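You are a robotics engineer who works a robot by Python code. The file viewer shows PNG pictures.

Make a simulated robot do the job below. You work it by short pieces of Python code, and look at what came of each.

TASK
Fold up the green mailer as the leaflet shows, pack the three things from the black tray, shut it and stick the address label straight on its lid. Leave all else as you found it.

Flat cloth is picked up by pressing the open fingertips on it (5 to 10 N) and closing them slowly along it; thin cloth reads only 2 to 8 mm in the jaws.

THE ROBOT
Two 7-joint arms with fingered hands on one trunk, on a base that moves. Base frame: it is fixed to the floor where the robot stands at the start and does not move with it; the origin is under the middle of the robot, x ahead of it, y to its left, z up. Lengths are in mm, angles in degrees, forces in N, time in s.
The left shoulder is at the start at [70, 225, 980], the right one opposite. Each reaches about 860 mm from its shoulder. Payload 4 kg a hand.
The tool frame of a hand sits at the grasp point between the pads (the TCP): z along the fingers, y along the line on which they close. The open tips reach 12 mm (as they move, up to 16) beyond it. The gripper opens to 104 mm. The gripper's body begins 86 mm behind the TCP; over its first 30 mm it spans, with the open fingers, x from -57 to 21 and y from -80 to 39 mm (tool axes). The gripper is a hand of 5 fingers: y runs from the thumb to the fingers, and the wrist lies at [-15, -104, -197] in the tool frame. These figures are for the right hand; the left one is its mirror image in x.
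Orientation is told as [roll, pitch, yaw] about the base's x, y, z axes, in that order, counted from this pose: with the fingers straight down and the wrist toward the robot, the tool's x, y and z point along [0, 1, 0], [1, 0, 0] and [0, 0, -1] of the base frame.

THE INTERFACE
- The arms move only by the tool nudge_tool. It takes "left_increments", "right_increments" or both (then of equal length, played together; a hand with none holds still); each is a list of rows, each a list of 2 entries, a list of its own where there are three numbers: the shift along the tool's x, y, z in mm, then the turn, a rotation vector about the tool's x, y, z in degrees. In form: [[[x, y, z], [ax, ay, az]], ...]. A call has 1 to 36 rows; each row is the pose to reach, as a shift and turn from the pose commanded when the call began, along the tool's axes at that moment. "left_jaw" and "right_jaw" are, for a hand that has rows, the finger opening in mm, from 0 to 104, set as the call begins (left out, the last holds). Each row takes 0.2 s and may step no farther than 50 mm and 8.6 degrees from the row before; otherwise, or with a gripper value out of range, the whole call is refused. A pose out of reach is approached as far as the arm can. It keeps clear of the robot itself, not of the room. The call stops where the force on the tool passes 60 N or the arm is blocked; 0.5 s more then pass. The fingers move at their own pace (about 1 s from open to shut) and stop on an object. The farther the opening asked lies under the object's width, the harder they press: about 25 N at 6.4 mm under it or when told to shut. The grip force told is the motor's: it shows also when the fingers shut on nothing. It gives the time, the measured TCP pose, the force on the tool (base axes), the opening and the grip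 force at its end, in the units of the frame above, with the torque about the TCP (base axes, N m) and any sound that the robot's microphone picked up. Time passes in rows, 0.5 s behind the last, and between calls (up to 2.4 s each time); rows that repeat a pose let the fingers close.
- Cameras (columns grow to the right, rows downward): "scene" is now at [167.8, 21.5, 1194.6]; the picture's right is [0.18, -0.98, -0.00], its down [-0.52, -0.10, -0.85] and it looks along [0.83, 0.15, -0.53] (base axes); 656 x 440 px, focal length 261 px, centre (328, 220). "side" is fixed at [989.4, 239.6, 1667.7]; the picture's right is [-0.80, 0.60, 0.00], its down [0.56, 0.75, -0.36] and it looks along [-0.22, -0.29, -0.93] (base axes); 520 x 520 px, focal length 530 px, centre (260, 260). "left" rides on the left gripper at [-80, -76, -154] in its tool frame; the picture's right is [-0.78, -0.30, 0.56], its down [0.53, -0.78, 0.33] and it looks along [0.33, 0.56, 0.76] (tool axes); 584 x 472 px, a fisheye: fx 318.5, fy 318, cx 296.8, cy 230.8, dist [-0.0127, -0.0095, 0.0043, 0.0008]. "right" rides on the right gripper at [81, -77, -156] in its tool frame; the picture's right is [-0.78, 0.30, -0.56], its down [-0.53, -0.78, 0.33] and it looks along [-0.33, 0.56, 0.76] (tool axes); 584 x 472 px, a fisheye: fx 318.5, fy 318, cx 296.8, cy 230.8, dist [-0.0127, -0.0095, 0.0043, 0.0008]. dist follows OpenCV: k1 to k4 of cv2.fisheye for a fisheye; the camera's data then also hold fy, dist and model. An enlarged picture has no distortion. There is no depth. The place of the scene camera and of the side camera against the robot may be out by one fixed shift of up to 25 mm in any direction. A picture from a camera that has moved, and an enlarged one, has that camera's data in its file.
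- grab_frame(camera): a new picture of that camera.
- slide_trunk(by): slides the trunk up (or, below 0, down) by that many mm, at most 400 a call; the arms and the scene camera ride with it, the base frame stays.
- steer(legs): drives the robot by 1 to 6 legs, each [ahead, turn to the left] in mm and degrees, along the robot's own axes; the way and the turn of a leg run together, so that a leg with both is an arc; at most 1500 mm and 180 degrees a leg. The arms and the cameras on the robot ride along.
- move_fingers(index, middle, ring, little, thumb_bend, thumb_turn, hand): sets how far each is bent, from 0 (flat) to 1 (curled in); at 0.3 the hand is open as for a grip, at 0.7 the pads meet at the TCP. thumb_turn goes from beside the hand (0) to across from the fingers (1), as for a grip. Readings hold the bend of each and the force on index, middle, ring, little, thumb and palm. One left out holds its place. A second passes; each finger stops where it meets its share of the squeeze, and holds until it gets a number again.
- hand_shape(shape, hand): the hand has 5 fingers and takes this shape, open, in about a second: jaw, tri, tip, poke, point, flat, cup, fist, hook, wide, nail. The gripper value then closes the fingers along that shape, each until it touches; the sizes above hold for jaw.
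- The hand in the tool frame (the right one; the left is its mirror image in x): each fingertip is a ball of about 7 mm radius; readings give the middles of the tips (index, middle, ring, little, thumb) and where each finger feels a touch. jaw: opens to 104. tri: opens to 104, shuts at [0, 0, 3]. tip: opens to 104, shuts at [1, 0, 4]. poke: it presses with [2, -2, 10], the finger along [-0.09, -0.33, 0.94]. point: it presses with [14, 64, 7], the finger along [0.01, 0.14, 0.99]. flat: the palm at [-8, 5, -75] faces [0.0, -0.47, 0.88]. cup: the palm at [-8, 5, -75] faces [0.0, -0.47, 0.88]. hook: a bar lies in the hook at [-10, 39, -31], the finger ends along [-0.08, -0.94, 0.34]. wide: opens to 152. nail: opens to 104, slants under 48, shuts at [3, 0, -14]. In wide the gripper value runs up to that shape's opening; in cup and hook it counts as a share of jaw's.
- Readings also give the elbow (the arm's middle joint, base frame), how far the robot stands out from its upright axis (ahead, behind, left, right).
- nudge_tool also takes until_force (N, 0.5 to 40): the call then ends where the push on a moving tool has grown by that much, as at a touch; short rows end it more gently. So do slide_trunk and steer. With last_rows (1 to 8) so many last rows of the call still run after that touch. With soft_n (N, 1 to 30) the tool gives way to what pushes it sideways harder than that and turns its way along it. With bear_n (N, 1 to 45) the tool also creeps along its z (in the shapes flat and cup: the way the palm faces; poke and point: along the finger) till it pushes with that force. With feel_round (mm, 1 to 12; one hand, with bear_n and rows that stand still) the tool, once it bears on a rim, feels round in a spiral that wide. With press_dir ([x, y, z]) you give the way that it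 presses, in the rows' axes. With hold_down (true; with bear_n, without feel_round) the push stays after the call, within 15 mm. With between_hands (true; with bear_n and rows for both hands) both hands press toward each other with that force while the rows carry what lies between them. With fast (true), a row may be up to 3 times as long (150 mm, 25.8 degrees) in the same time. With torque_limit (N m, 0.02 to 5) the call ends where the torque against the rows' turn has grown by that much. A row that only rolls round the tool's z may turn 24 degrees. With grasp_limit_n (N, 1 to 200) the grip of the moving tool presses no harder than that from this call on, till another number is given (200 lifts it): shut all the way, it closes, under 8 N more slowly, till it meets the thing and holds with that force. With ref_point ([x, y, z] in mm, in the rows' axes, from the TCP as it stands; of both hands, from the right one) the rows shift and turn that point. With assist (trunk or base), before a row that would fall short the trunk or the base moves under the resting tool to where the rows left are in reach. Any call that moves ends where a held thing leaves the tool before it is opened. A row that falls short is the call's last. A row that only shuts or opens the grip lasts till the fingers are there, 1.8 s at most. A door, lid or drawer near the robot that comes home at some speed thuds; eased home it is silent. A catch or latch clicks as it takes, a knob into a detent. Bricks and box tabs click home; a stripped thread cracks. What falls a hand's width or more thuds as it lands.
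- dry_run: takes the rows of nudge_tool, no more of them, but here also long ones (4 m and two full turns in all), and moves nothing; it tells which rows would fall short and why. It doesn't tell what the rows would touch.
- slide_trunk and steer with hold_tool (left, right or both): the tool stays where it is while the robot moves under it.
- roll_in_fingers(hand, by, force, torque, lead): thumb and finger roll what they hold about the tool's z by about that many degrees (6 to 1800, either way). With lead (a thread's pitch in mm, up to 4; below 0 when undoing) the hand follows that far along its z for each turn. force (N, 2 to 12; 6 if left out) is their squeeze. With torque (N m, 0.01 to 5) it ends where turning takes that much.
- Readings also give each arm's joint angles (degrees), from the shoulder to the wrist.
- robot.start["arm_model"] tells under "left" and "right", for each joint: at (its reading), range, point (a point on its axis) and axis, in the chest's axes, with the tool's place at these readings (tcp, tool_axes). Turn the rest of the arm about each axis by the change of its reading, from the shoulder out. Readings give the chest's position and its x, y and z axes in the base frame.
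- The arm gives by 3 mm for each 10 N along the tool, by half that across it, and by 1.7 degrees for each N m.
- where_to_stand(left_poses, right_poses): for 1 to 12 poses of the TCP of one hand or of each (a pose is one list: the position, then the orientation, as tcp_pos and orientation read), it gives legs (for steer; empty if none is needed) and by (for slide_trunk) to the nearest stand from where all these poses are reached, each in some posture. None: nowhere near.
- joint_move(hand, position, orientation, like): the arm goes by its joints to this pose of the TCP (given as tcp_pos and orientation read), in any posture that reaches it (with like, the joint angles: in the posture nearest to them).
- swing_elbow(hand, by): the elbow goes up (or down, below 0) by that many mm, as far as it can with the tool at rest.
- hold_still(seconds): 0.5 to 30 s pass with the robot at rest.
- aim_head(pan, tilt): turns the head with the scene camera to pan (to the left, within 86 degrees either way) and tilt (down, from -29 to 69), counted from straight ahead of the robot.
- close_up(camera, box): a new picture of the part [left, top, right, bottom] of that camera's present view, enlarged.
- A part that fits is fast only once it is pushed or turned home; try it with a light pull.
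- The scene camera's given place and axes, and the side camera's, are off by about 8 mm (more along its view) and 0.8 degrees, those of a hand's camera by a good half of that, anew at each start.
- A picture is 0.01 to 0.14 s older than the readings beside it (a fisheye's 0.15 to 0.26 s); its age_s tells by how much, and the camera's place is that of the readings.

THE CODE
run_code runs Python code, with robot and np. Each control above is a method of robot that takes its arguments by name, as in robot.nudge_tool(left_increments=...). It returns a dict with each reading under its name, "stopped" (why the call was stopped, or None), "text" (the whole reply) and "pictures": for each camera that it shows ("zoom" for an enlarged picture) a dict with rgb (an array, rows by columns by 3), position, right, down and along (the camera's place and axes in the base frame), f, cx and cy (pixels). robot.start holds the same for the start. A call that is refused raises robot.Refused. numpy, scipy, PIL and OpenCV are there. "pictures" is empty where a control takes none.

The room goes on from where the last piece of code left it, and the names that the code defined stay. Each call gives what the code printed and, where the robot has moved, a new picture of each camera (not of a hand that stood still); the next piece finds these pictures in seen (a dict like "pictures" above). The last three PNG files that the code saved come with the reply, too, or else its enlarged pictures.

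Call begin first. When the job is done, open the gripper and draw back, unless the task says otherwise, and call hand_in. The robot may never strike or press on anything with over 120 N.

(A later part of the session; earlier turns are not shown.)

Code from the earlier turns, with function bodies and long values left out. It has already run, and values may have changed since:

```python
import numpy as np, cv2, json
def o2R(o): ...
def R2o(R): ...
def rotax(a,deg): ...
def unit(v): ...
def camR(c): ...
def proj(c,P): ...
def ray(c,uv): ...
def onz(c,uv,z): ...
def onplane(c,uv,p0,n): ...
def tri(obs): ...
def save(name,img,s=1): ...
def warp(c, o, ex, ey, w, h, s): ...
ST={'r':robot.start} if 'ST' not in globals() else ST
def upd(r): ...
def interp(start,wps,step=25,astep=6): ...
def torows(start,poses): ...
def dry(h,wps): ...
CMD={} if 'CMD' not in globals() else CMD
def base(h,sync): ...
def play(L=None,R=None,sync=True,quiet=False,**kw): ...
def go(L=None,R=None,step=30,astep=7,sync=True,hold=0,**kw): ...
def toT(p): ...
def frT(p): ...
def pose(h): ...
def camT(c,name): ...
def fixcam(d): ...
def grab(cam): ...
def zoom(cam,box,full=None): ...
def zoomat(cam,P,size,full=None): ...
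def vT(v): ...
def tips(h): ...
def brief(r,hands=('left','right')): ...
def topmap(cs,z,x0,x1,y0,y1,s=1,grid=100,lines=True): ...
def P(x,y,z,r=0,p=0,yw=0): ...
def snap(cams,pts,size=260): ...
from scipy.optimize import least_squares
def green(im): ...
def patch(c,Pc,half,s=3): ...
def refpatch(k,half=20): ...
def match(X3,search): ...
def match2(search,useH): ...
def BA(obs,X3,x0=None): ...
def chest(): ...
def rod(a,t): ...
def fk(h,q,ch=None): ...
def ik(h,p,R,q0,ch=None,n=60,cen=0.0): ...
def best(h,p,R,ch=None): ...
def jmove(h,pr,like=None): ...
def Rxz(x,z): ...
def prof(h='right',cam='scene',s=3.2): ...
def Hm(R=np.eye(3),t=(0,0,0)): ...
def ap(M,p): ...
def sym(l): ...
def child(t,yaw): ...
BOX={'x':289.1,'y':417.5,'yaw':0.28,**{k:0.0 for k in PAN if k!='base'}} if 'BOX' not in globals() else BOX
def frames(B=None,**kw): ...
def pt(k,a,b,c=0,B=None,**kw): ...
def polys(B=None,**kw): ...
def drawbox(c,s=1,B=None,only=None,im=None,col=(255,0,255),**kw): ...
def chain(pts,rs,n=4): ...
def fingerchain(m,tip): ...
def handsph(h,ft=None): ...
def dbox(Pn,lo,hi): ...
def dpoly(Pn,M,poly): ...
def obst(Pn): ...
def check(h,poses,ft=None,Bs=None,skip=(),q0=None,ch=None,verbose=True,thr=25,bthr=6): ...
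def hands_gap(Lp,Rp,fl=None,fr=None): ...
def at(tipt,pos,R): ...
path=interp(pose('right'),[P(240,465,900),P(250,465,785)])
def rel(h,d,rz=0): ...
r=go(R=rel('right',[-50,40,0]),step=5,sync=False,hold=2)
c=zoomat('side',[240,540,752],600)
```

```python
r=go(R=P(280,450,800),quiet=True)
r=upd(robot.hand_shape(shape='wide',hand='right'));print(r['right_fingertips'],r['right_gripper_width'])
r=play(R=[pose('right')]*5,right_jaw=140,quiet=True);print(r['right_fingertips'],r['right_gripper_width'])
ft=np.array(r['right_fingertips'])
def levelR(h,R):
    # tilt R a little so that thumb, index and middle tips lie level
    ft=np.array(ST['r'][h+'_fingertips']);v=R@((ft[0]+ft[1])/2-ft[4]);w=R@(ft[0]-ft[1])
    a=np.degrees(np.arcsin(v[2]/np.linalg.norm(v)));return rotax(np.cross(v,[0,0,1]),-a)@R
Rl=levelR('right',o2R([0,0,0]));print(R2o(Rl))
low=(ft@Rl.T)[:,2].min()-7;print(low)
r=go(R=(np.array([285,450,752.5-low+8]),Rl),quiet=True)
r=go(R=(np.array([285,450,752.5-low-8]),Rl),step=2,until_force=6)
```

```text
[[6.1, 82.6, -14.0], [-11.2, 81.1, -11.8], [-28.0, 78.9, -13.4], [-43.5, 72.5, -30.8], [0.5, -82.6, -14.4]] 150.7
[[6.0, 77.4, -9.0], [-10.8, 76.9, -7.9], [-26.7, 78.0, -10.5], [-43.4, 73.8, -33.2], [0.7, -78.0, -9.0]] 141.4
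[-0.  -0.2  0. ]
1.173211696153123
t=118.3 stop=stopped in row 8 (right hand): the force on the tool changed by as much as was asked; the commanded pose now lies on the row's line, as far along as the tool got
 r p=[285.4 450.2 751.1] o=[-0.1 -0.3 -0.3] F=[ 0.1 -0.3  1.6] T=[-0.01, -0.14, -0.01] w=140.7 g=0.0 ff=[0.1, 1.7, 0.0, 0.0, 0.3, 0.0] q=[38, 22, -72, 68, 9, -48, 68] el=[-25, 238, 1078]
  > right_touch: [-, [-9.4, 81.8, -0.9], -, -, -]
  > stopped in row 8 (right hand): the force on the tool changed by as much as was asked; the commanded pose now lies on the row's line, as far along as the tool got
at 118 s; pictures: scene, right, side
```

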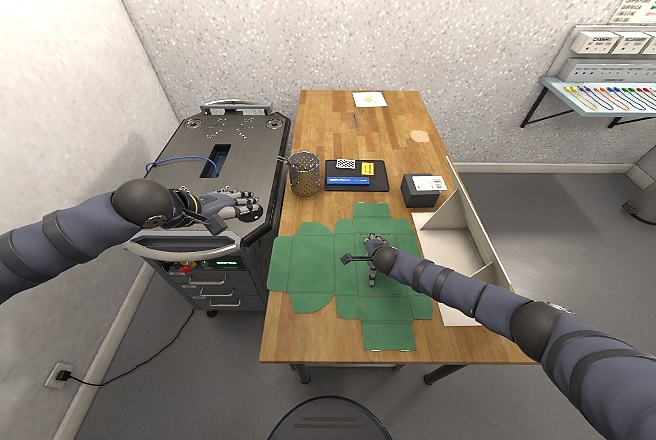

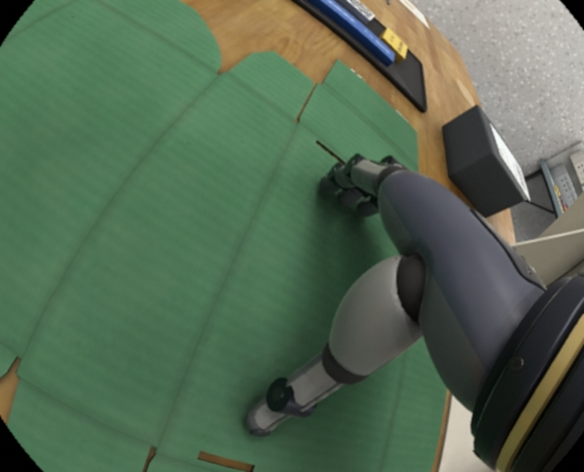

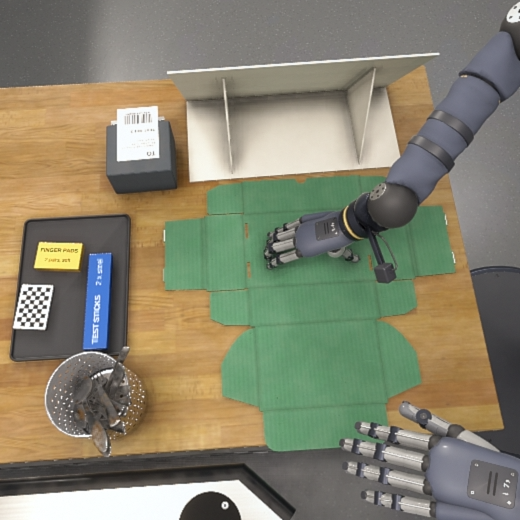

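```python
CMD['right']=(np.array([285.4,450.2,751.0]),o2R([0,-1.0,0]))
cm=CMD['right'];CMD['right']=(cm[0],o2R([0,-0.3,0]))
r=go(R=(cm[0]+[0,0,-3],o2R([0,-1.0,0])),step=1.5,sync=False,hold=3)
r=go(R=rel('right',[-15,12,0]),step=3,sync=False,hold=2)
c=zoomat('side',[240,500,752],500);save('a.png',drawbox(c,1.5))
```

```text
t=119.8 stop=None
 r p=[285.7 450.5 751.7] o=[ 0.  -0.9 -0.3] F=[-0.8 -0.2  5.7] T=[-0.01, -0.18, -0.01] w=140.2 g=0.0 ff=[0.0, 4.0, 0.0, 0.1, 1.7, 0.1] q=[37, 22, -72, 68, 8, -47, 68] el=[-26, 241, 1074]
  > left_mean force: [0.01, -0.01, -0.01]
  > right_mean force: [-0.03, -0.14, 6.37]
  > right_touch: [-, [-9.0, 80.4, -1.1], -, -, [0.2, -79.3, -3.4]]
t=122.1 stop=None
 r p=[270.3 462.9 749.7] o=[-0.1 -1.  -0.3] F=[ 0.4 -2.7  6.9] T=[-0.04, -0.18, 0.0] w=140.1 g=0.0 ff=[0.1, 4.3, 0.0, 0.1, 2.2, 0.0] q=[36, 22, -72, 71, 5, -50, 70] el=[-29, 238, 1069]
  > left_mean force: [-0.1, 0.08, 0.1]
  > right_mean force: [-0.74, -1.7, 5.45]
  > right_touch: [-, [-8.7, 80.9, -1.6], -, -, [-1.1, -79.6, -3.2]]
at 122 s; pictures: scene, right, left, side, a.png
```

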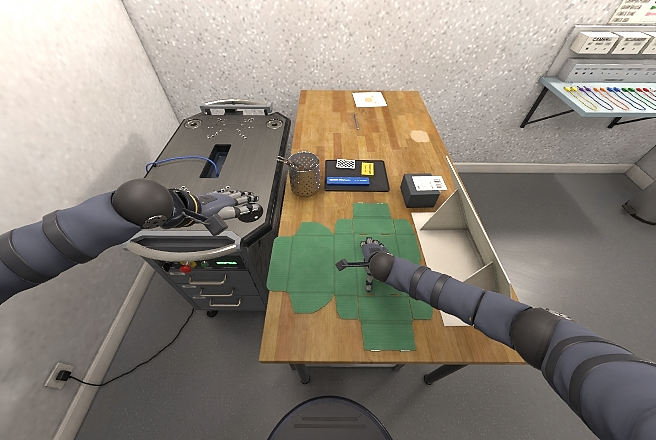

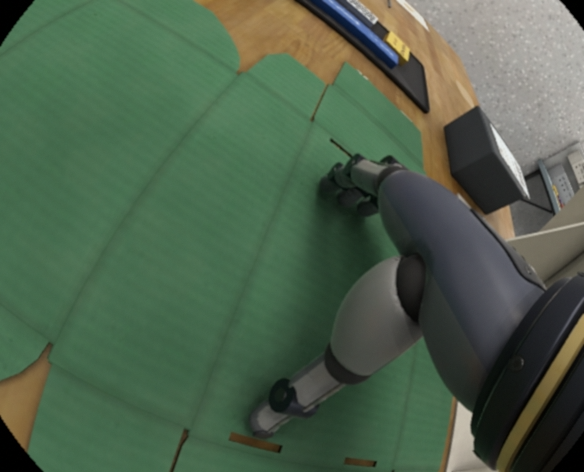

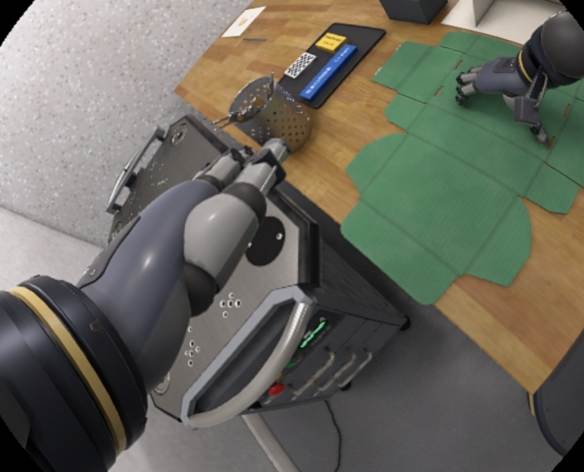

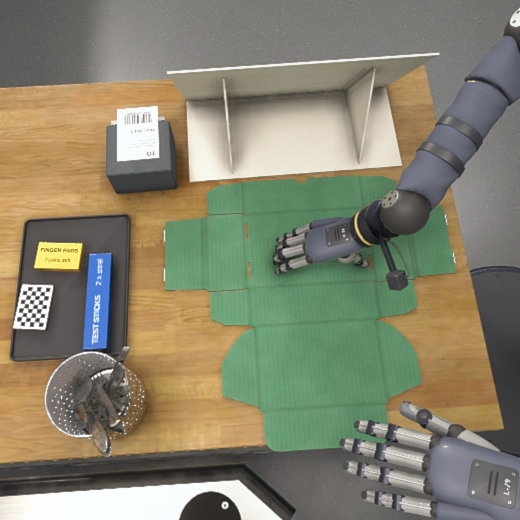

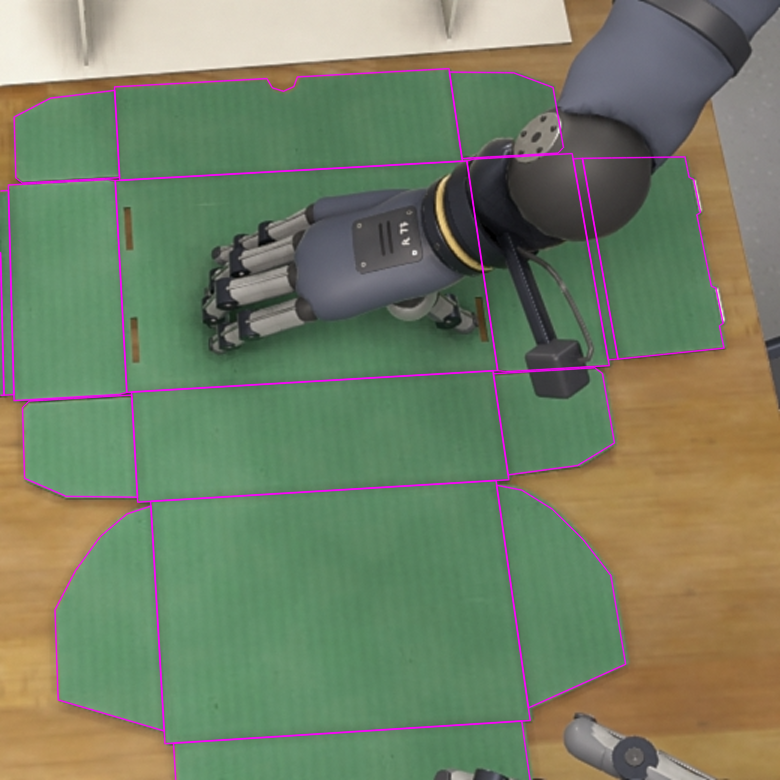

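```python
r=go(R=P(220,450,800),quiet=True)
r=upd(robot.hand_shape(shape='flat',hand='right'));print(r['right_fingertips'],r['right_gripper_width'])
r=upd(robot.hold_still(seconds=0.6));print(r['right_fingertips'])
def lowest(h,R):
    A,nm=handsph(h);z=(A[:,:3]@R.T)[:,2]-A[:,3];return z.min(),nm[z.argmin()]
Rl=o2R([0,0,0]);low,w=lowest('right',Rl);print(low,w)
r=go(R=(np.array([200,450,752.5-low+8]),Rl),quiet=True)
r=go(R=(np.array([200,450,752.5-low-8]),Rl),step=2,until_force=4)
r=go(R=rel('right',[0,0,-3.5]),step=1.5,sync=False,hold=3)
r=go(R=rel('right',[-15,12,0]),step=3,sync=False,hold=2)
c=zoomat('side',[240,500,752],500);save('a.png',drawbox(c,1.5))
```

```text
[[11.3, 95.7, -22.9], [-10.6, 103.5, -16.9], [-32.2, 95.5, -22.7], [-53.1, 72.9, -31.6], [51.4, 50.8, -44.7]] 96.0
[[12.2, 96.4, -23.5], [-10.9, 106.0, -18.2], [-32.4, 98.4, -25.0], [-54.7, 72.9, -32.6], [43.1, 56.2, -47.5]]
11.2 middle
t=128.0 stop=None
 r p=[200.9 451.9 735.4] o=[ 0.3 -0.9  0. ] F=[-0.3 -0.6  3.6] T=[-0.03, -0.33, -0.06] w=0.2 g=0.1 ff=[0.0, 3.0, 0.0, 0.0, 0.0, 0.0] q=[28, 28, -73, 82, -2, -53, 77] el=[-73, 206, 1059]
  > right_touch: [-, [-11.3, 108.3, -15.2], -, -, -]
t=129.5 stop=None
 r p=[200.9 452.3 733.6] o=[ 0.2 -1.7 -0.4] F=[-1.2 -1.   6.7] T=[-0.04, -0.7, -0.1] w=0.2 g=0.1 ff=[0.1, 6.5, 0.1, 0.0, 0.0, 0.0] q=[28, 28, -73, 82, -4, -52, 78] el=[-73, 205, 1059]
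  > left_mean force: [0.02, -0.04, -0.2]
  > right_mean force: [-1.6, 0.15, 6.74]
  > right_touch: [-, [-10.6, 106.8, -16.6], -, -, -]
t=131.8 stop=None
 r p=[189.4 461.7 733.8] o=[ 0.1 -1.9 -0.7] F=[ 2.5 -2.9  7.9] T=[-0.05, -0.75, -0.21] w=0.2 g=0.1 ff=[0.1, 7.7, 0.0, 0.0, 0.0, 0.1] q=[26, 27, -73, 84, -6, -55, 79] el=[-79, 211, 1050]
  > left_mean force: [-0.23, 0.17, 0.14]
  > right_mean force: [0.57, -3.48, 7.54]
  > right_touch: [-, [-11.1, 107.3, -15.8], -, -, -]
at 132 s; pictures: scene, right, side, a.png
```

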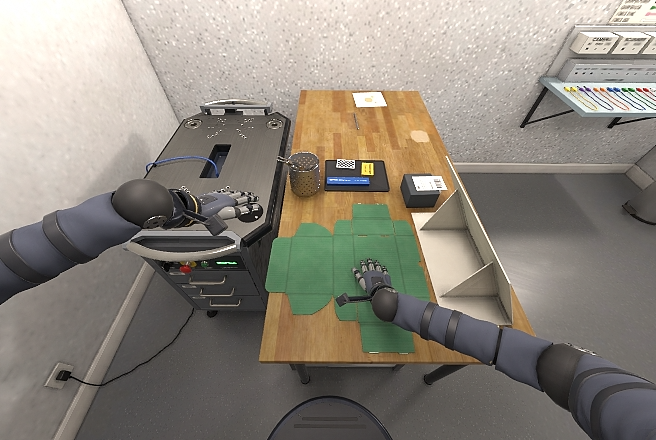

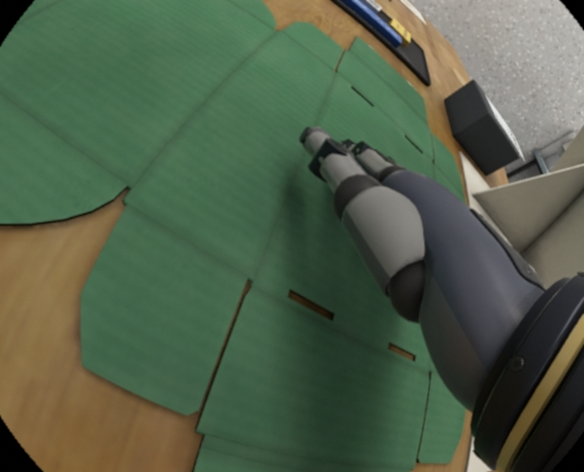

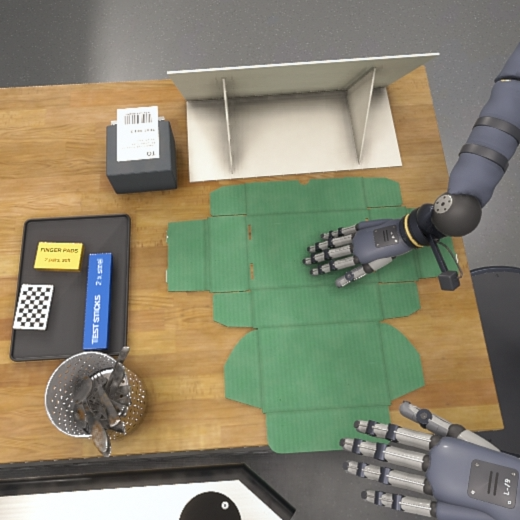

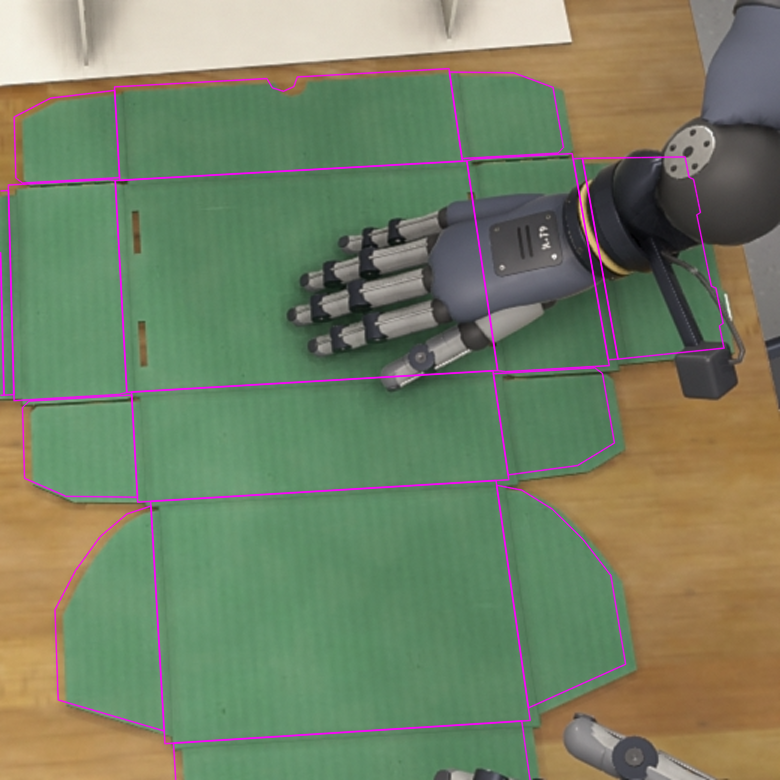

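```python
r=go(R=rel('right',[-45,36,0]),step=4,sync=False,hold=2)
lib7=r'''
def gmask(im):
    f=im.astype(np.float32);return np.clip(((f[...,1]-f[...,0])/(f[...,1]+15)-0.02)/0.2,0,1)*(f[...,1]>f[...,2]+2)
def fitbox(obs,keys,B=None,prior=30):
    """obs: (cam,(u,v),panel,(a,b[,c]))"""
    B=dict(B or BOX);x0=np.array([B.get(k,0) for k in keys],float)
    def f(x):
        F=frames({**B,**dict(zip(keys,x))});res=[]
        for c,uv,k,ab in obs:
            Pq=ap(F[k],list(ab)+[0]*(3-len(ab)));res+=list((proj(c,Pq)-uv)*np.linalg.norm(Pq-c['position'])/c['f'])
        return np.r_[res,(x-x0)/prior]
    s=least_squares(f,x0);B.update(dict(zip(keys,map(float,s.x))));print({k:round(B[k],1) for k in keys},'res',np.round(s.fun[:-len(keys)],1));return B
def render(c,B,ds=1):
    H,W=c['rgb'].shape[:2];m=np.zeros((H//ds*2,W//ds*2),np.uint8)
    for k,pl in polys(B).items():
        cv2.fillPoly(m,[np.round((proj(c,pl)/ds*2-0.5)*16).astype(np.int32)],255,cv2.LINE_AA,4)
    return cv2.resize(m,(W//ds,H//ds),interpolation=cv2.INTER_AREA).astype(np.float32)/255
def occl(c,ds=1):
    H,W=c['rgb'].shape[:2];m=np.ones((H//ds,W//ds),np.uint8)
    for h in ('left','right'):
        A,nm=handsph(h);p,R=pose(h);pts=fk(h,ST['r'][h+'_joint angles'])[2];arm=np.array(chain([pts[1],pts[3],pts[5]],[58,52,45],10))
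        for q,r_ in zip(np.vstack([p+A[:,:3]@R.T,arm[:,:3]]),np.r_[A[:,3],arm[:,3]]):
            d=np.dot(q-c['position'],c['along'])
            if d>r_+5:
                u=proj(c,q)/ds
                if abs(u).max()<5000: cv2.circle(m,(int(u[0]),int(u[1])),int((r_+7)*c['f']/d/ds),0,-1)
    return m.astype(np.float32)
def autofit(cs,keys,B=None,blurs=(12,5,2),ds=2,prior=0.02):
    B=dict(B or BOX);x=np.array([B.get(k,0) for k in keys],float);x0=x.copy()
    G=[cv2.resize(gmask(c['rgb']),(c['rgb'].shape[1]//ds,c['rgb'].shape[0]//ds),interpolation=cv2.INTER_AREA) for c in cs]
    O=[c['occ'] if 'occ' in c else occl(c,ds) for c in cs]
    for b in blurs:
        def f(x):
            Bx={**B,**dict(zip(keys,x))}
            return np.concatenate([cv2.GaussianBlur((render(c,Bx,ds)-g)*o,(0,0),b/ds).ravel() for c,g,o in zip(cs,G,O)]+[(x-x0)*prior])
        lam=1e-2
        for it in range(8):
            r0=f(x);J=np.array([(f(x+e*0.7)-f(x-e*0.7))/1.4 for e in np.eye(len(x))]).T
            A=J.T@J;dx=-np.linalg.solve(A+lam*np.diag(np.diag(A))+1e-6*np.eye(len(x)),J.T@r0);dx*=min(1,15/max(abs(dx).max(),1e-9))
            if (f(x+dx)**2).sum()<(r0**2).sum(): x=x+dx
            else: lam*=10
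            if abs(dx).max()<0.08: break
    B.update(dict(zip(keys,map(float,x))));print({k:round(B[k],1) for k in keys},'cost %.0f'%(f(x)**2).sum());return B
def views(size=560,ctr=None,cams=('side','scene')):
    if ctr is None: ctr=[BOX['x'],BOX['y'],800]
    out=[]
    for cam in cams:
        c=zoomat(cam,ctr,size);c['occ']=occl(c,2);out.append(c)
    return out
def show(cs,name='a.png',B=None,hh=760,draw=True,**kw):
    ims=[]
    for c in cs:
        s=hh/c['rgb'].shape[0]
        im=drawbox(c,s,B,**kw) if draw else cv2.resize(np.ascontiguousarray(c['rgb']),None,fx=s,fy=s,interpolation=cv2.INTER_CUBIC)
        ims.append(cv2.resize(im,(im.shape[1],hh)))
    save(name,np.hstack(ims))
'''
open('lib7.py','w').write(lib7);exec(lib7)
cs=views(600,[240,540,752]);BOX=autofit(cs,['x','y','yaw'],{**BOX,'x':240,'y':457});show(cs,hh=600)
```

```text
t=135.3 stop=None
 r p=[145.2 498.6 734.4] o=[ 0.2 -2.  -0.4] F=[ 2.2 -2.3  8.7] T=[-0.09, -0.92, -0.21] w=0.2 g=0.1 ff=[0.0, 8.9, 0.1, 0.0, 0.0, 0.1] q=[22, 25, -75, 88, -11, -61, 82] el=[-97, 224, 1036]
  > left_mean force: [-0.34, 0.15, 0.13]
  > right_mean force: [1.0, -3.36, 8.07]
  > right_touch: [-, [-9.5, 106.2, -14.6], -, -, -]
{'x': 265.1, 'y': 435.9, 'yaw': -0.7} cost 283
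at 135 s; pictures: scene, right, side, a.png
```

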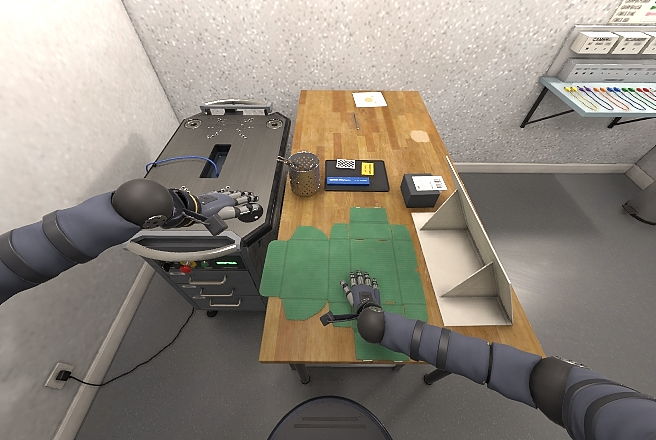

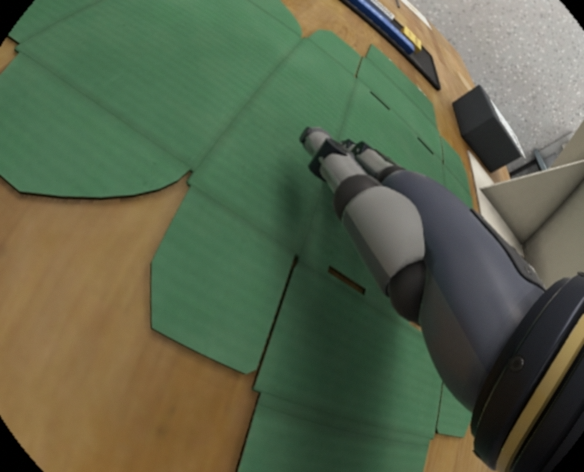

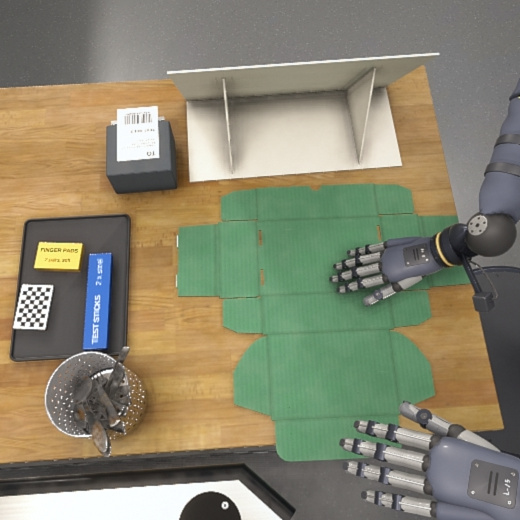

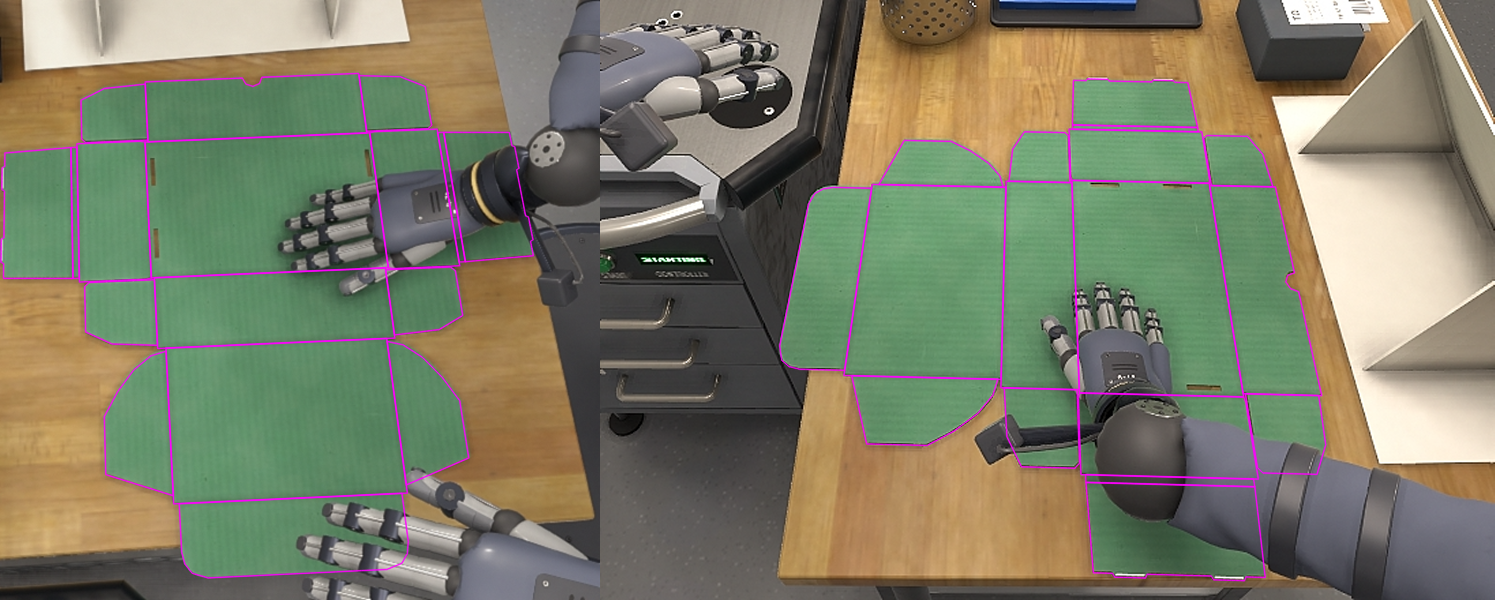

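```python
r=go(R=P(190,460,810,0,0,0),quiet=True)
r=upd(robot.hand_shape(shape='jaw',hand='right'))
r=play(R=[pose('right')]*4,right_jaw=95,quiet=True)
def holdpose(h,xy,o,z=752.5):
    R=levelR(h,o2R(o));ft=np.array(ST['r'][h+'_fingertips']);low=(ft@R.T)[:,2].min()-8
    return (np.array([xy[0],xy[1],z-low]),R)
HP=holdpose('right',(235,440),[0,0,25]);print(HP[0],R2o(HP[1]))
check('right',interp(pose('right'),[HP]),Bs={**BOX,'bw':90},thr=50)
def arcpt(k,a,rho,ang,off=-8.5,B=None): return pt(k,a,rho,off,B,**{k:ang})
TL=np.array(ST['r']['left_fingertips'][1]);print(TL)
Rl=o2R([0,-20,-62])
key=[(268,-2),(264,8),(240,20),(200,32),(120,36),(62,44),(58,60),(58,85)]
pl=[];Bs=[]
for (r0,a0),(r1,a1) in zip(key[:-1],key[1:]):
    n=int(max(abs(r1-r0)/14,abs(a1-a0)*r0*np.pi/180/12,abs(a1-a0)/5))+1
    for t in np.arange(1,n+1)/n:
        rho,a=r0+(r1-r0)*t,a0+(a1-a0)*t;pl.append(at(TL,arcpt('bw',-55,rho,a),Rl));Bs.append({**BOX,'bw':a})
p0=arcpt('bw',-55,268,-2);print(p0)
appr=interp(pose('left'),[at(TL,p0+[-20,60,120],Rl),at(TL,p0+[-20,45,0],Rl),at(TL,p0,Rl)])
check('left',appr,thr=40);check('left',pl,Bs=Bs,q0=best('left',*pl[0])[0],thr=40);print(hands_gap(pl,[HP]),len(pl))
```

```text
[235.  440.  765.4] [-0.  -0.6 25. ]
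right rows 5 min joint margin 49 at 0 [30, 33, -70, 95, 7, -59, 66] ik err 0.0 at 0
  base-index 1@4; base-middle 3@4; base-ring 6@4; base-thumb 2@4; dM-cam -18@2; leaf-arm 29@4; table-index 3@4; table-little 26@4; table-middle 4@4; table-ring 8@4; table-thumb 4@4
[ 10.1 106.1 -19.5]
[214.2 778.5 733.8]
left rows 18 min joint margin 24 at 0 [41, 67, -57, 120, 49, -53, 31] ik err 0.0 at 16
  cart-little 29@17; table-index 11@17; table-middle 12@17; table-ring 30@17; table-thumb 37@17; tuck-index -3@17; tuck-middle 3@17
left rows 35 min joint margin 38 at 0 [26, 38, -68, 40, -21, 49, 50] ik err 0.0 at 23
  bw-index -1@24; bw-middle 1@26; cart-little 29@0; dM-index 4@16; lid-index -5@13; lid-middle 1@12; table-index 10@0; table-little 35@24; table-middle 11@0; table-ring 29@1; table-thumb 34@24; tuck-index -9@10; tuck-little 1@12; tuck-middle -4@0; tuck-ring 1@6
(68, 34, 'middle', 'index') 35
at 139 s; pictures: scene, right, side
```

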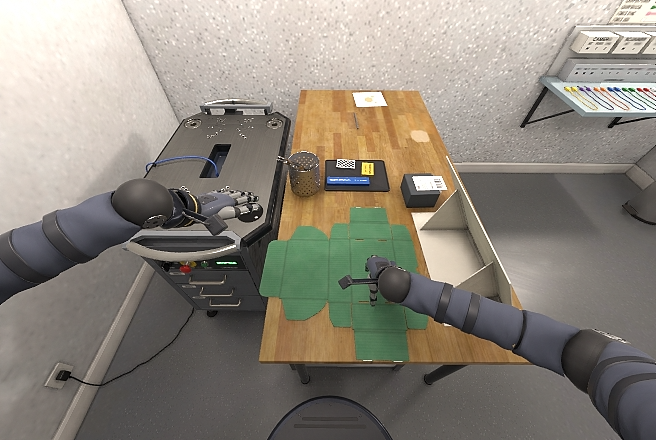

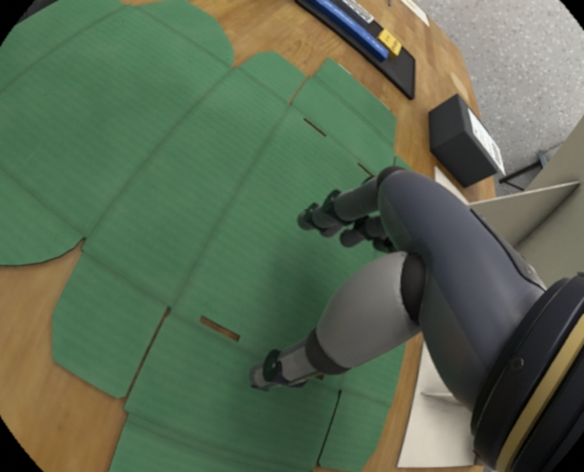

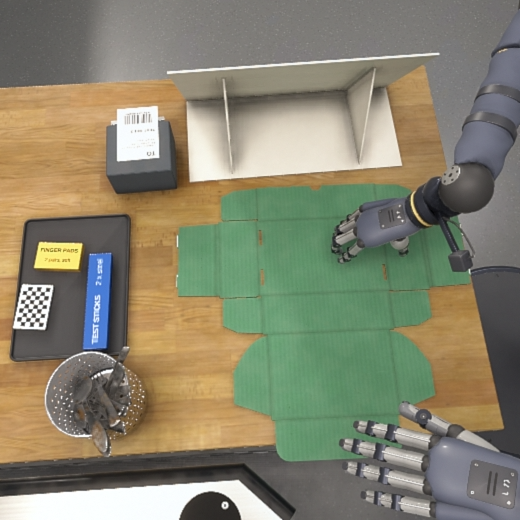

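```python
def press(h,hp,N=14,quiet=False):
    k='L' if h=='left' else 'R'
    go(**{k:(hp[0]+[0,0,25],hp[1])},quiet=True)
    go(**{k:(hp[0]+[0,0,1],hp[1])},step=12,quiet=True,sync=False)
    r=play(**{k:[CMD[h]]*8},sync=False,bear_n=N,hold_down=True,press_dir=[float(v) for v in hp[1].T@[0,0,-1]],quiet=quiet);return r
r=press('right',HP,14)
appr=interp(pose('left'),[at(TL,p0+[-20,60,120],Rl),at(TL,p0+[-20,45,-8],Rl)])
r=play(L=appr)
r=go(L=at(TL,p0+[0,0,-8],Rl),step=12)
print(tips('left'))
```

```text
t=142.7 stop=None
 r p=[236.  442.5 762.9] o=[-0.3 -1.6 25.2] F=[-3.5 -2.8 14.5] T=[0.03, -0.29, -0.09] w=96.5 g=0.0 ff=[0.2, 10.1, 0.1, 0.0, 4.6, 0.0] q=[38, 34, -79, 80, 19, -34, 47] el=[-38, 175, 1096]
  > left_mean force: [-0.08, -0.1, 0.06]
  > right_mean force: [-3.0, -0.29, 12.49]
  > right_still pressing with: 14
  > right_touch: [-, [-9.0, 55.2, 11.8], -, -, [0.1, -56.1, 9.5]]
t=147.2 stop=None
 l p=[144.1 902.6 672.4] o=[  0.2 -20.  -62. ] F=[-0.7  0.2 -0.2] T=[0.01, -0.01, 0.04] w=95.8 g=0.0 ff=[0.1, 0.0, 0.0, 0.0, 0.0, 0.0] q=[25, 29, -43, 15, 136, -66, -134] el=[-86, 943, 1061]
  > right_still pressing with: 14
  > right_touch: [-, [-9.0, 56.2, 11.4], -, -, [2.2, -59.8, 8.3]]
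t=148.8 stop=None
 l p=[161.  855.6 669.6] o=[ -0.2 -19.8 -62. ] F=[ 0.5 -0.8 -0.6] T=[-0.03, -0.02, 0.0] w=95.8 g=0.0 ff=[0.0, 0.0, 0.0, 0.0, 0.0, 0.0] q=[23, 29, -43, 26, 134, -58, -128] el=[-96, 941, 1056]
  > right_still pressing with: 14
  > right_touch: [-, [-9.3, 56.0, 11.9], -, -, [2.2, -60.3, 8.6]]
[[188.6 777.4 724.8]
 [213.7 778.1 723.9]
 [229.2 796.4 725. ]
 [237.  830.  728.4]
 [143.2 803.7 733.5]]
at 149 s; pictures: scene, right, left, side
```

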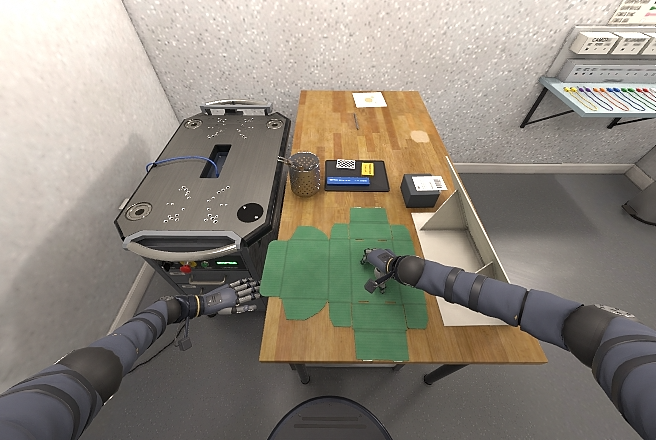

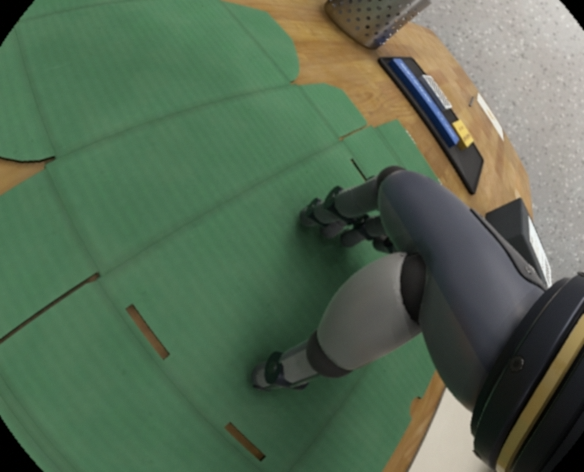

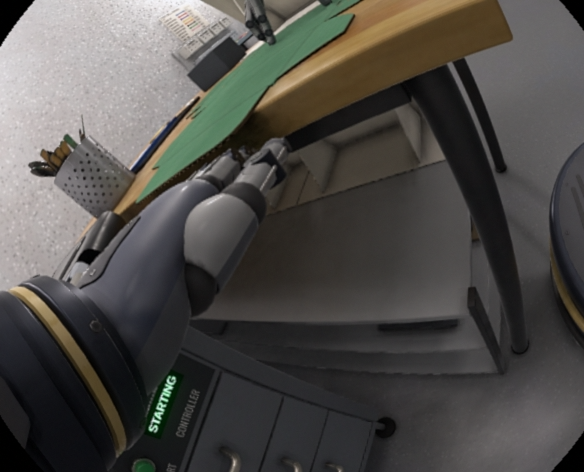

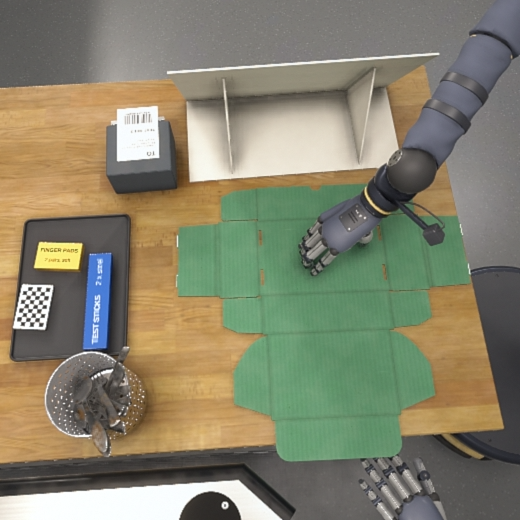

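```python
print(chest()[0])
i1=[i for i,b in enumerate(Bs) if b['bw']>=31.9][0];print(i1)
r=play(L=interp(pose('left'),[pl[0]],10)+pl[1:i1+1]+[pl[i1]]*2)
cs=views(600,[265,580,820]);B2=autofit(cs,['x','y','yaw','bw','lid','tuck'],{**BOX,'bw':32});show(cs,B=B2,hh=600)
```

```text
[-291.6  568.3 1320.9]
13
t=152.8 stop=None
 l p=[159.3 760.8 795.7] o=[ -0.1 -20.4 -62. ] F=[ 1.2  0.1 -1.4] T=[0.01, 0.07, 0.07] w=0.0 g=0.0 ff=[1.6, 0.0, 0.0, 0.0, 0.0, 0.1] q=[20, 50, -58, 83, 127, -27, -93] el=[-137, 1033, 1108]
  > left_mean force: [0.73, 1.13, -0.88]
  > left_touch: [[-15.2, 100.2, -30.4], -, -, -, -]
  > right_mean force: [-0.44, -0.36, 13.66]
  > right_still pressing with: 14
  > right_touch: [-, [-8.8, 56.3, 11.4], -, -, [1.6, -59.5, 9.1]]
{'x': 264.8, 'y': 435.8, 'yaw': -0.6, 'bw': 26.6, 'lid': 11.6, 'tuck': 2.7} cost 268
at 153 s; pictures: scene, left, side, a.png
```

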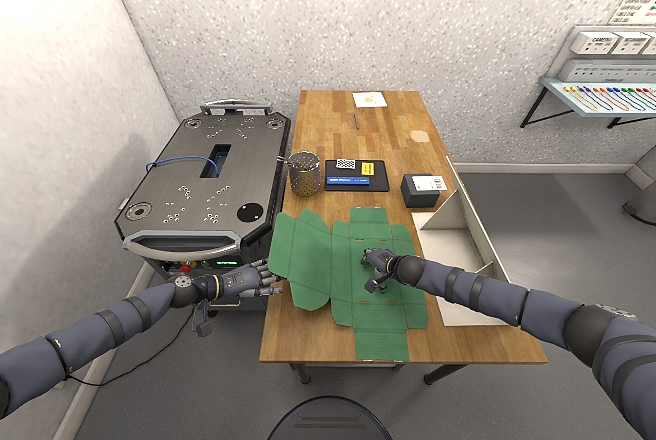

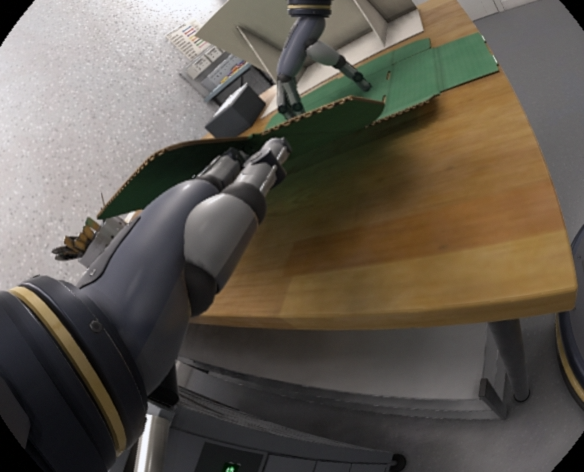

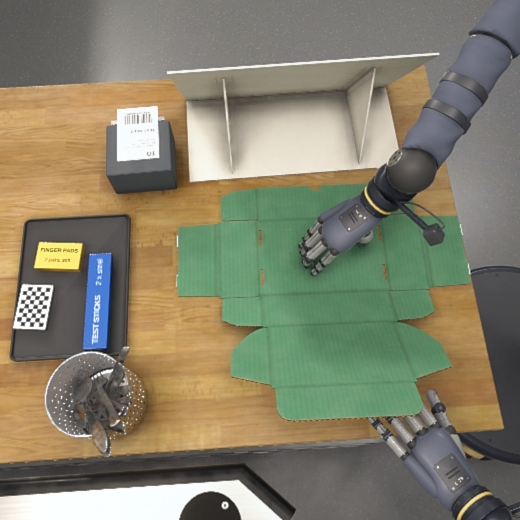

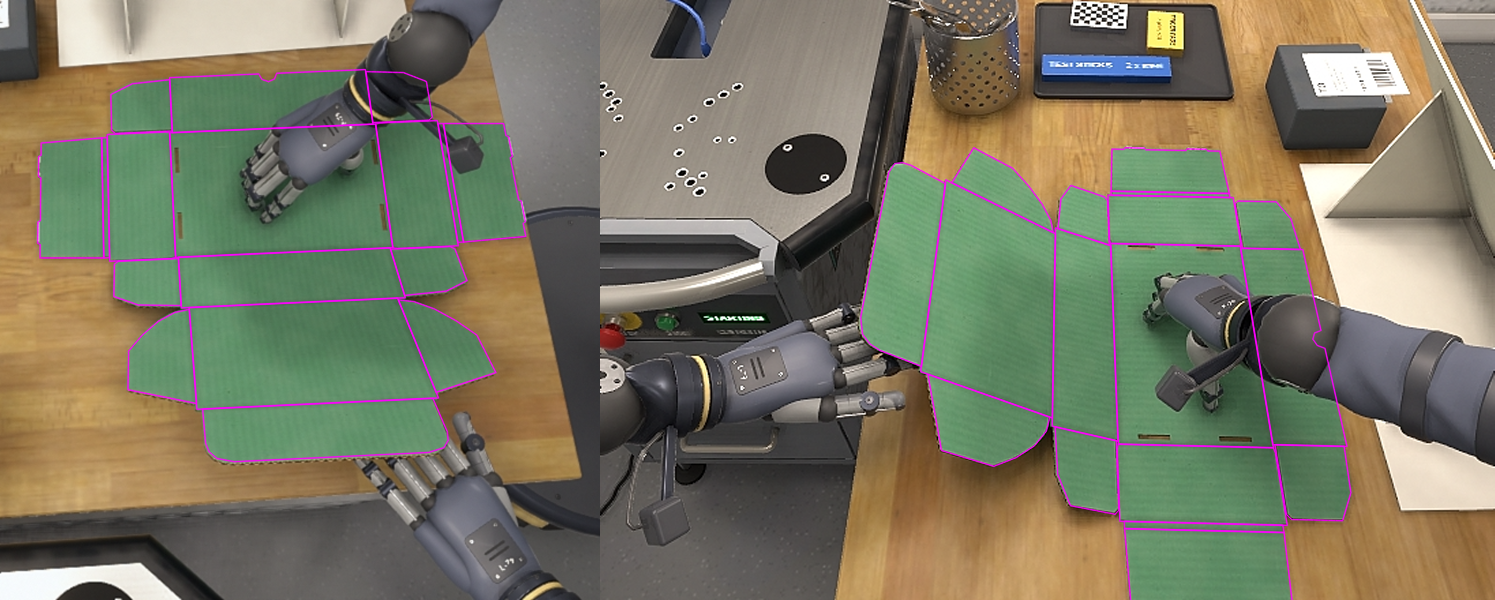

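```python
r=play(L=pl[i1+1:27]+[pl[26]]*3,sync=False)
cs=views(600,[265,560,850]);B2=autofit(cs,['x','y','yaw','bw','lid','tuck'],{**B2,'bw':Bs[26]['bw'],'lid':0});print(Bs[26]['bw'])
r=play(L=pl[27:]+[pl[-1]]*3,sync=False)
cs=views(600,[265,520,860]);B2=autofit(cs,['x','y','yaw','bw','lid','tuck'],{**B2,'bw':84});show(cs,B=B2,hh=600)
```

```text
t=156.4 stop=None
 l p=[158.  632.  737.9] o=[  0.1 -20.  -61.9] F=[-0.5  4.4 -3.2] T=[0.04, 0.05, 0.11] w=96.1 g=0.0 ff=[4.9, 0.1, 0.0, 0.0, 0.0, 0.1] q=[24, 32, -68, 73, 118, -16, -87] el=[-102, 955, 1057]
  > left_mean force: [2.24, 3.43, -3.23]
  > left_touch: [[-17.6, 100.8, -25.4], -, -, -, -]
  > right_mean force: [-1.52, -1.6, 13.54]
  > right_still pressing with: 14
  > right_touch: [[5.7, 49.9, 10.9], [-9.1, 55.6, 10.9], -, -, [-1.7, -57.6, 8.9]]
{'x': 264.6, 'y': 433.3, 'yaw': 0.3, 'bw': 50.5, 'lid': -1.1, 'tuck': 1.0} cost 246
52.0
t=159.1 stop=None
 l p=[157.6 601.9 754.7] o=[ -0.1 -20.5 -61.7] F=[ 1.3  2.8 -0.7] T=[-0.21, 0.02, 0.12] w=0.0 g=0.0 ff=[3.3, 0.1, 0.0, 0.0, 0.0, 0.1] q=[30, 32, -78, 77, 113, -8, -76] el=[-75, 952, 1073]
  > left_mean force: [2.42, 2.13, -1.23]
  > left_touch: [[-16.9, 106.3, -27.7], -, -, -, -]
  > right_mean force: [-0.73, -1.38, 13.22]
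  > right_still pressing with: 14
  > right_touch: [-, [-8.8, 55.4, 11.2], -, -, [-2.0, -56.3, 7.7]]
{'x': 264.0, 'y': 431.9, 'yaw': 0.4, 'bw': 91.9, 'lid': -9.1, 'tuck': 0.5} cost 462
at 159 s; pictures: scene, left, side, a.png
```

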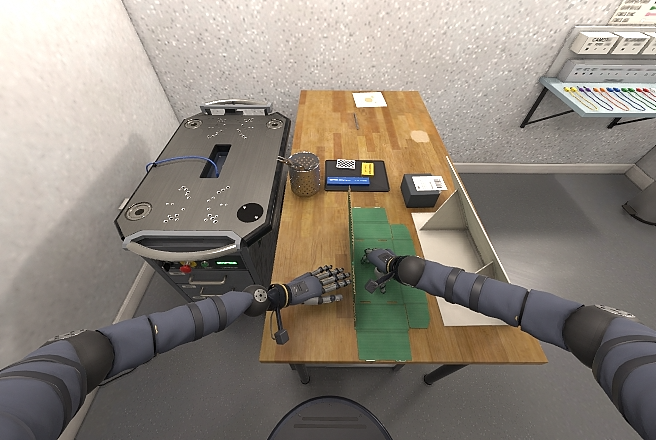

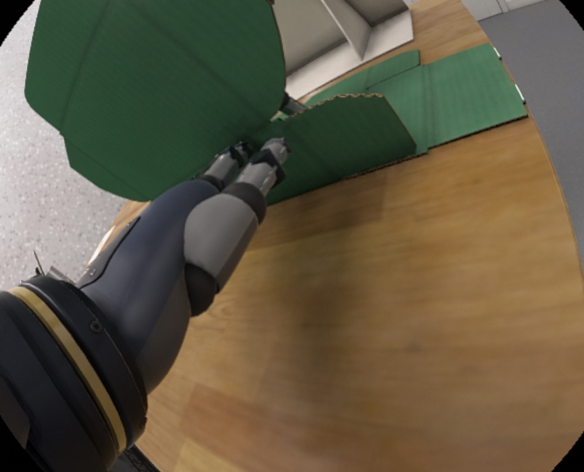

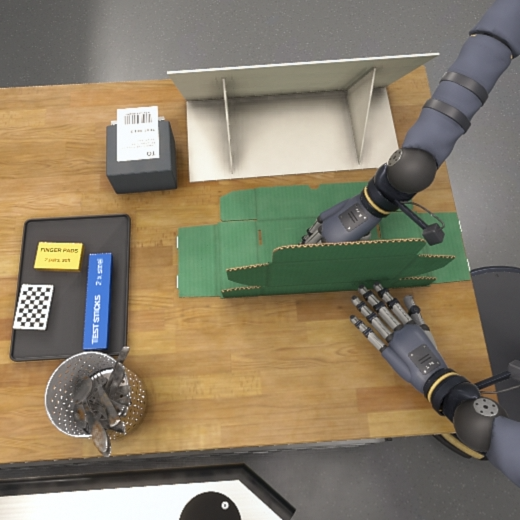

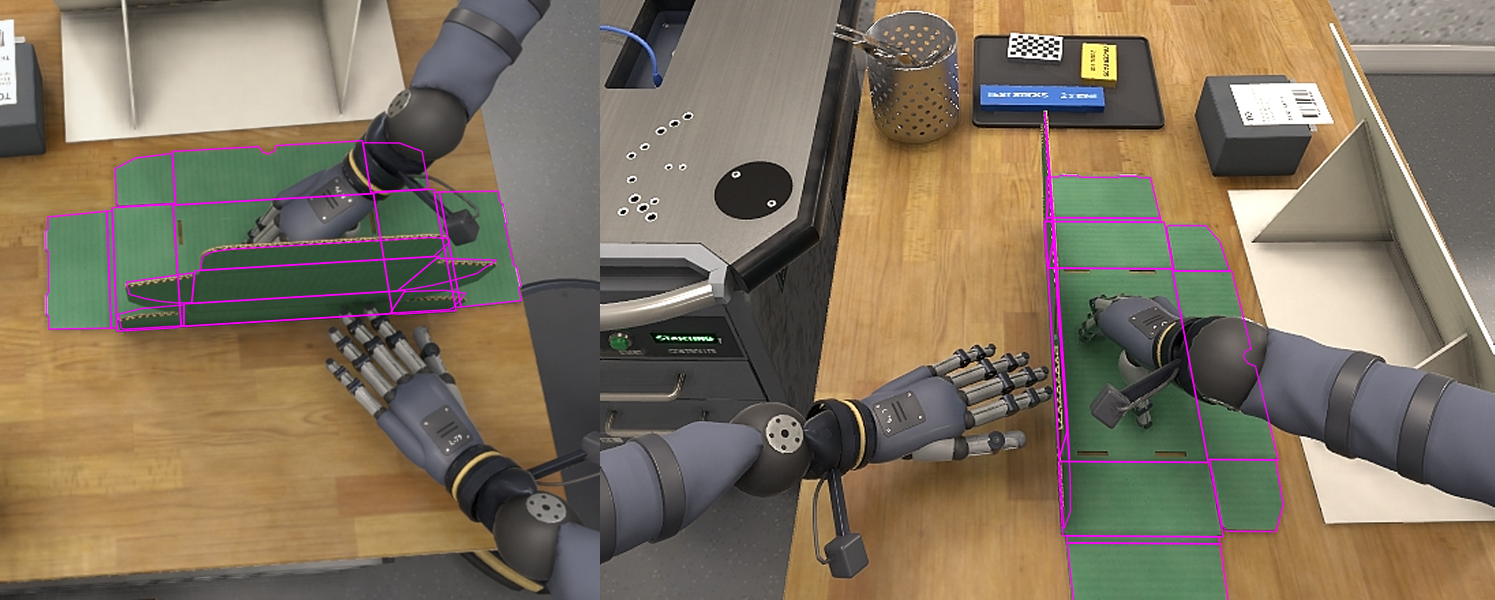

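```python
BOX=dict(B2);BOX.update(bw=85,lid=0,tuck=0)
r=go(L=rel('left',[-10,60,-10]),step=8,sync=False,hold=3)
cs=views(600,[265,540,860]);BOX=autofit(cs,['x','y','yaw','bw','lid','tuck'],{**BOX,'bw':60});show(cs,hh=600)
r=upd(robot.hold_still(seconds=10))
cs=views(600,[265,540,860]);BOX=autofit(cs,['x','y','yaw','bw','lid','tuck'],BOX,blurs=(4,2))
```

```text
t=161.5 stop=None
 l p=[148.1 658.7 744. ] o=[ -0.  -20.4 -62.1] F=[ 0.1 -0.4 -0.7] T=[0.01, -0.0, -0.02] w=0.0 g=0.0 ff=[0.1, 0.0, 0.0, 0.0, 0.0, 0.0] q=[21, 36, -65, 77, 120, -17, -90] el=[-118, 977, 1066]
  > left_mean force: [0.06, 0.06, -0.13]
  > right_mean force: [-0.82, -1.7, 12.79]
  > right_still pressing with: 14
  > right_touch: [-, [-7.8, 56.5, 11.2], -, -, [-1.5, -55.1, 8.8]]
{'x': 264.6, 'y': 433.3, 'yaw': 0.3, 'bw': 50.0, 'lid': -2.8, 'tuck': 3.2} cost 231
{'x': 264.5, 'y': 433.3, 'yaw': 0.3, 'bw': 49.8, 'lid': -2.5, 'tuck': 2.7} cost 234
at 172 s; pictures: scene, left, side, a.png
```

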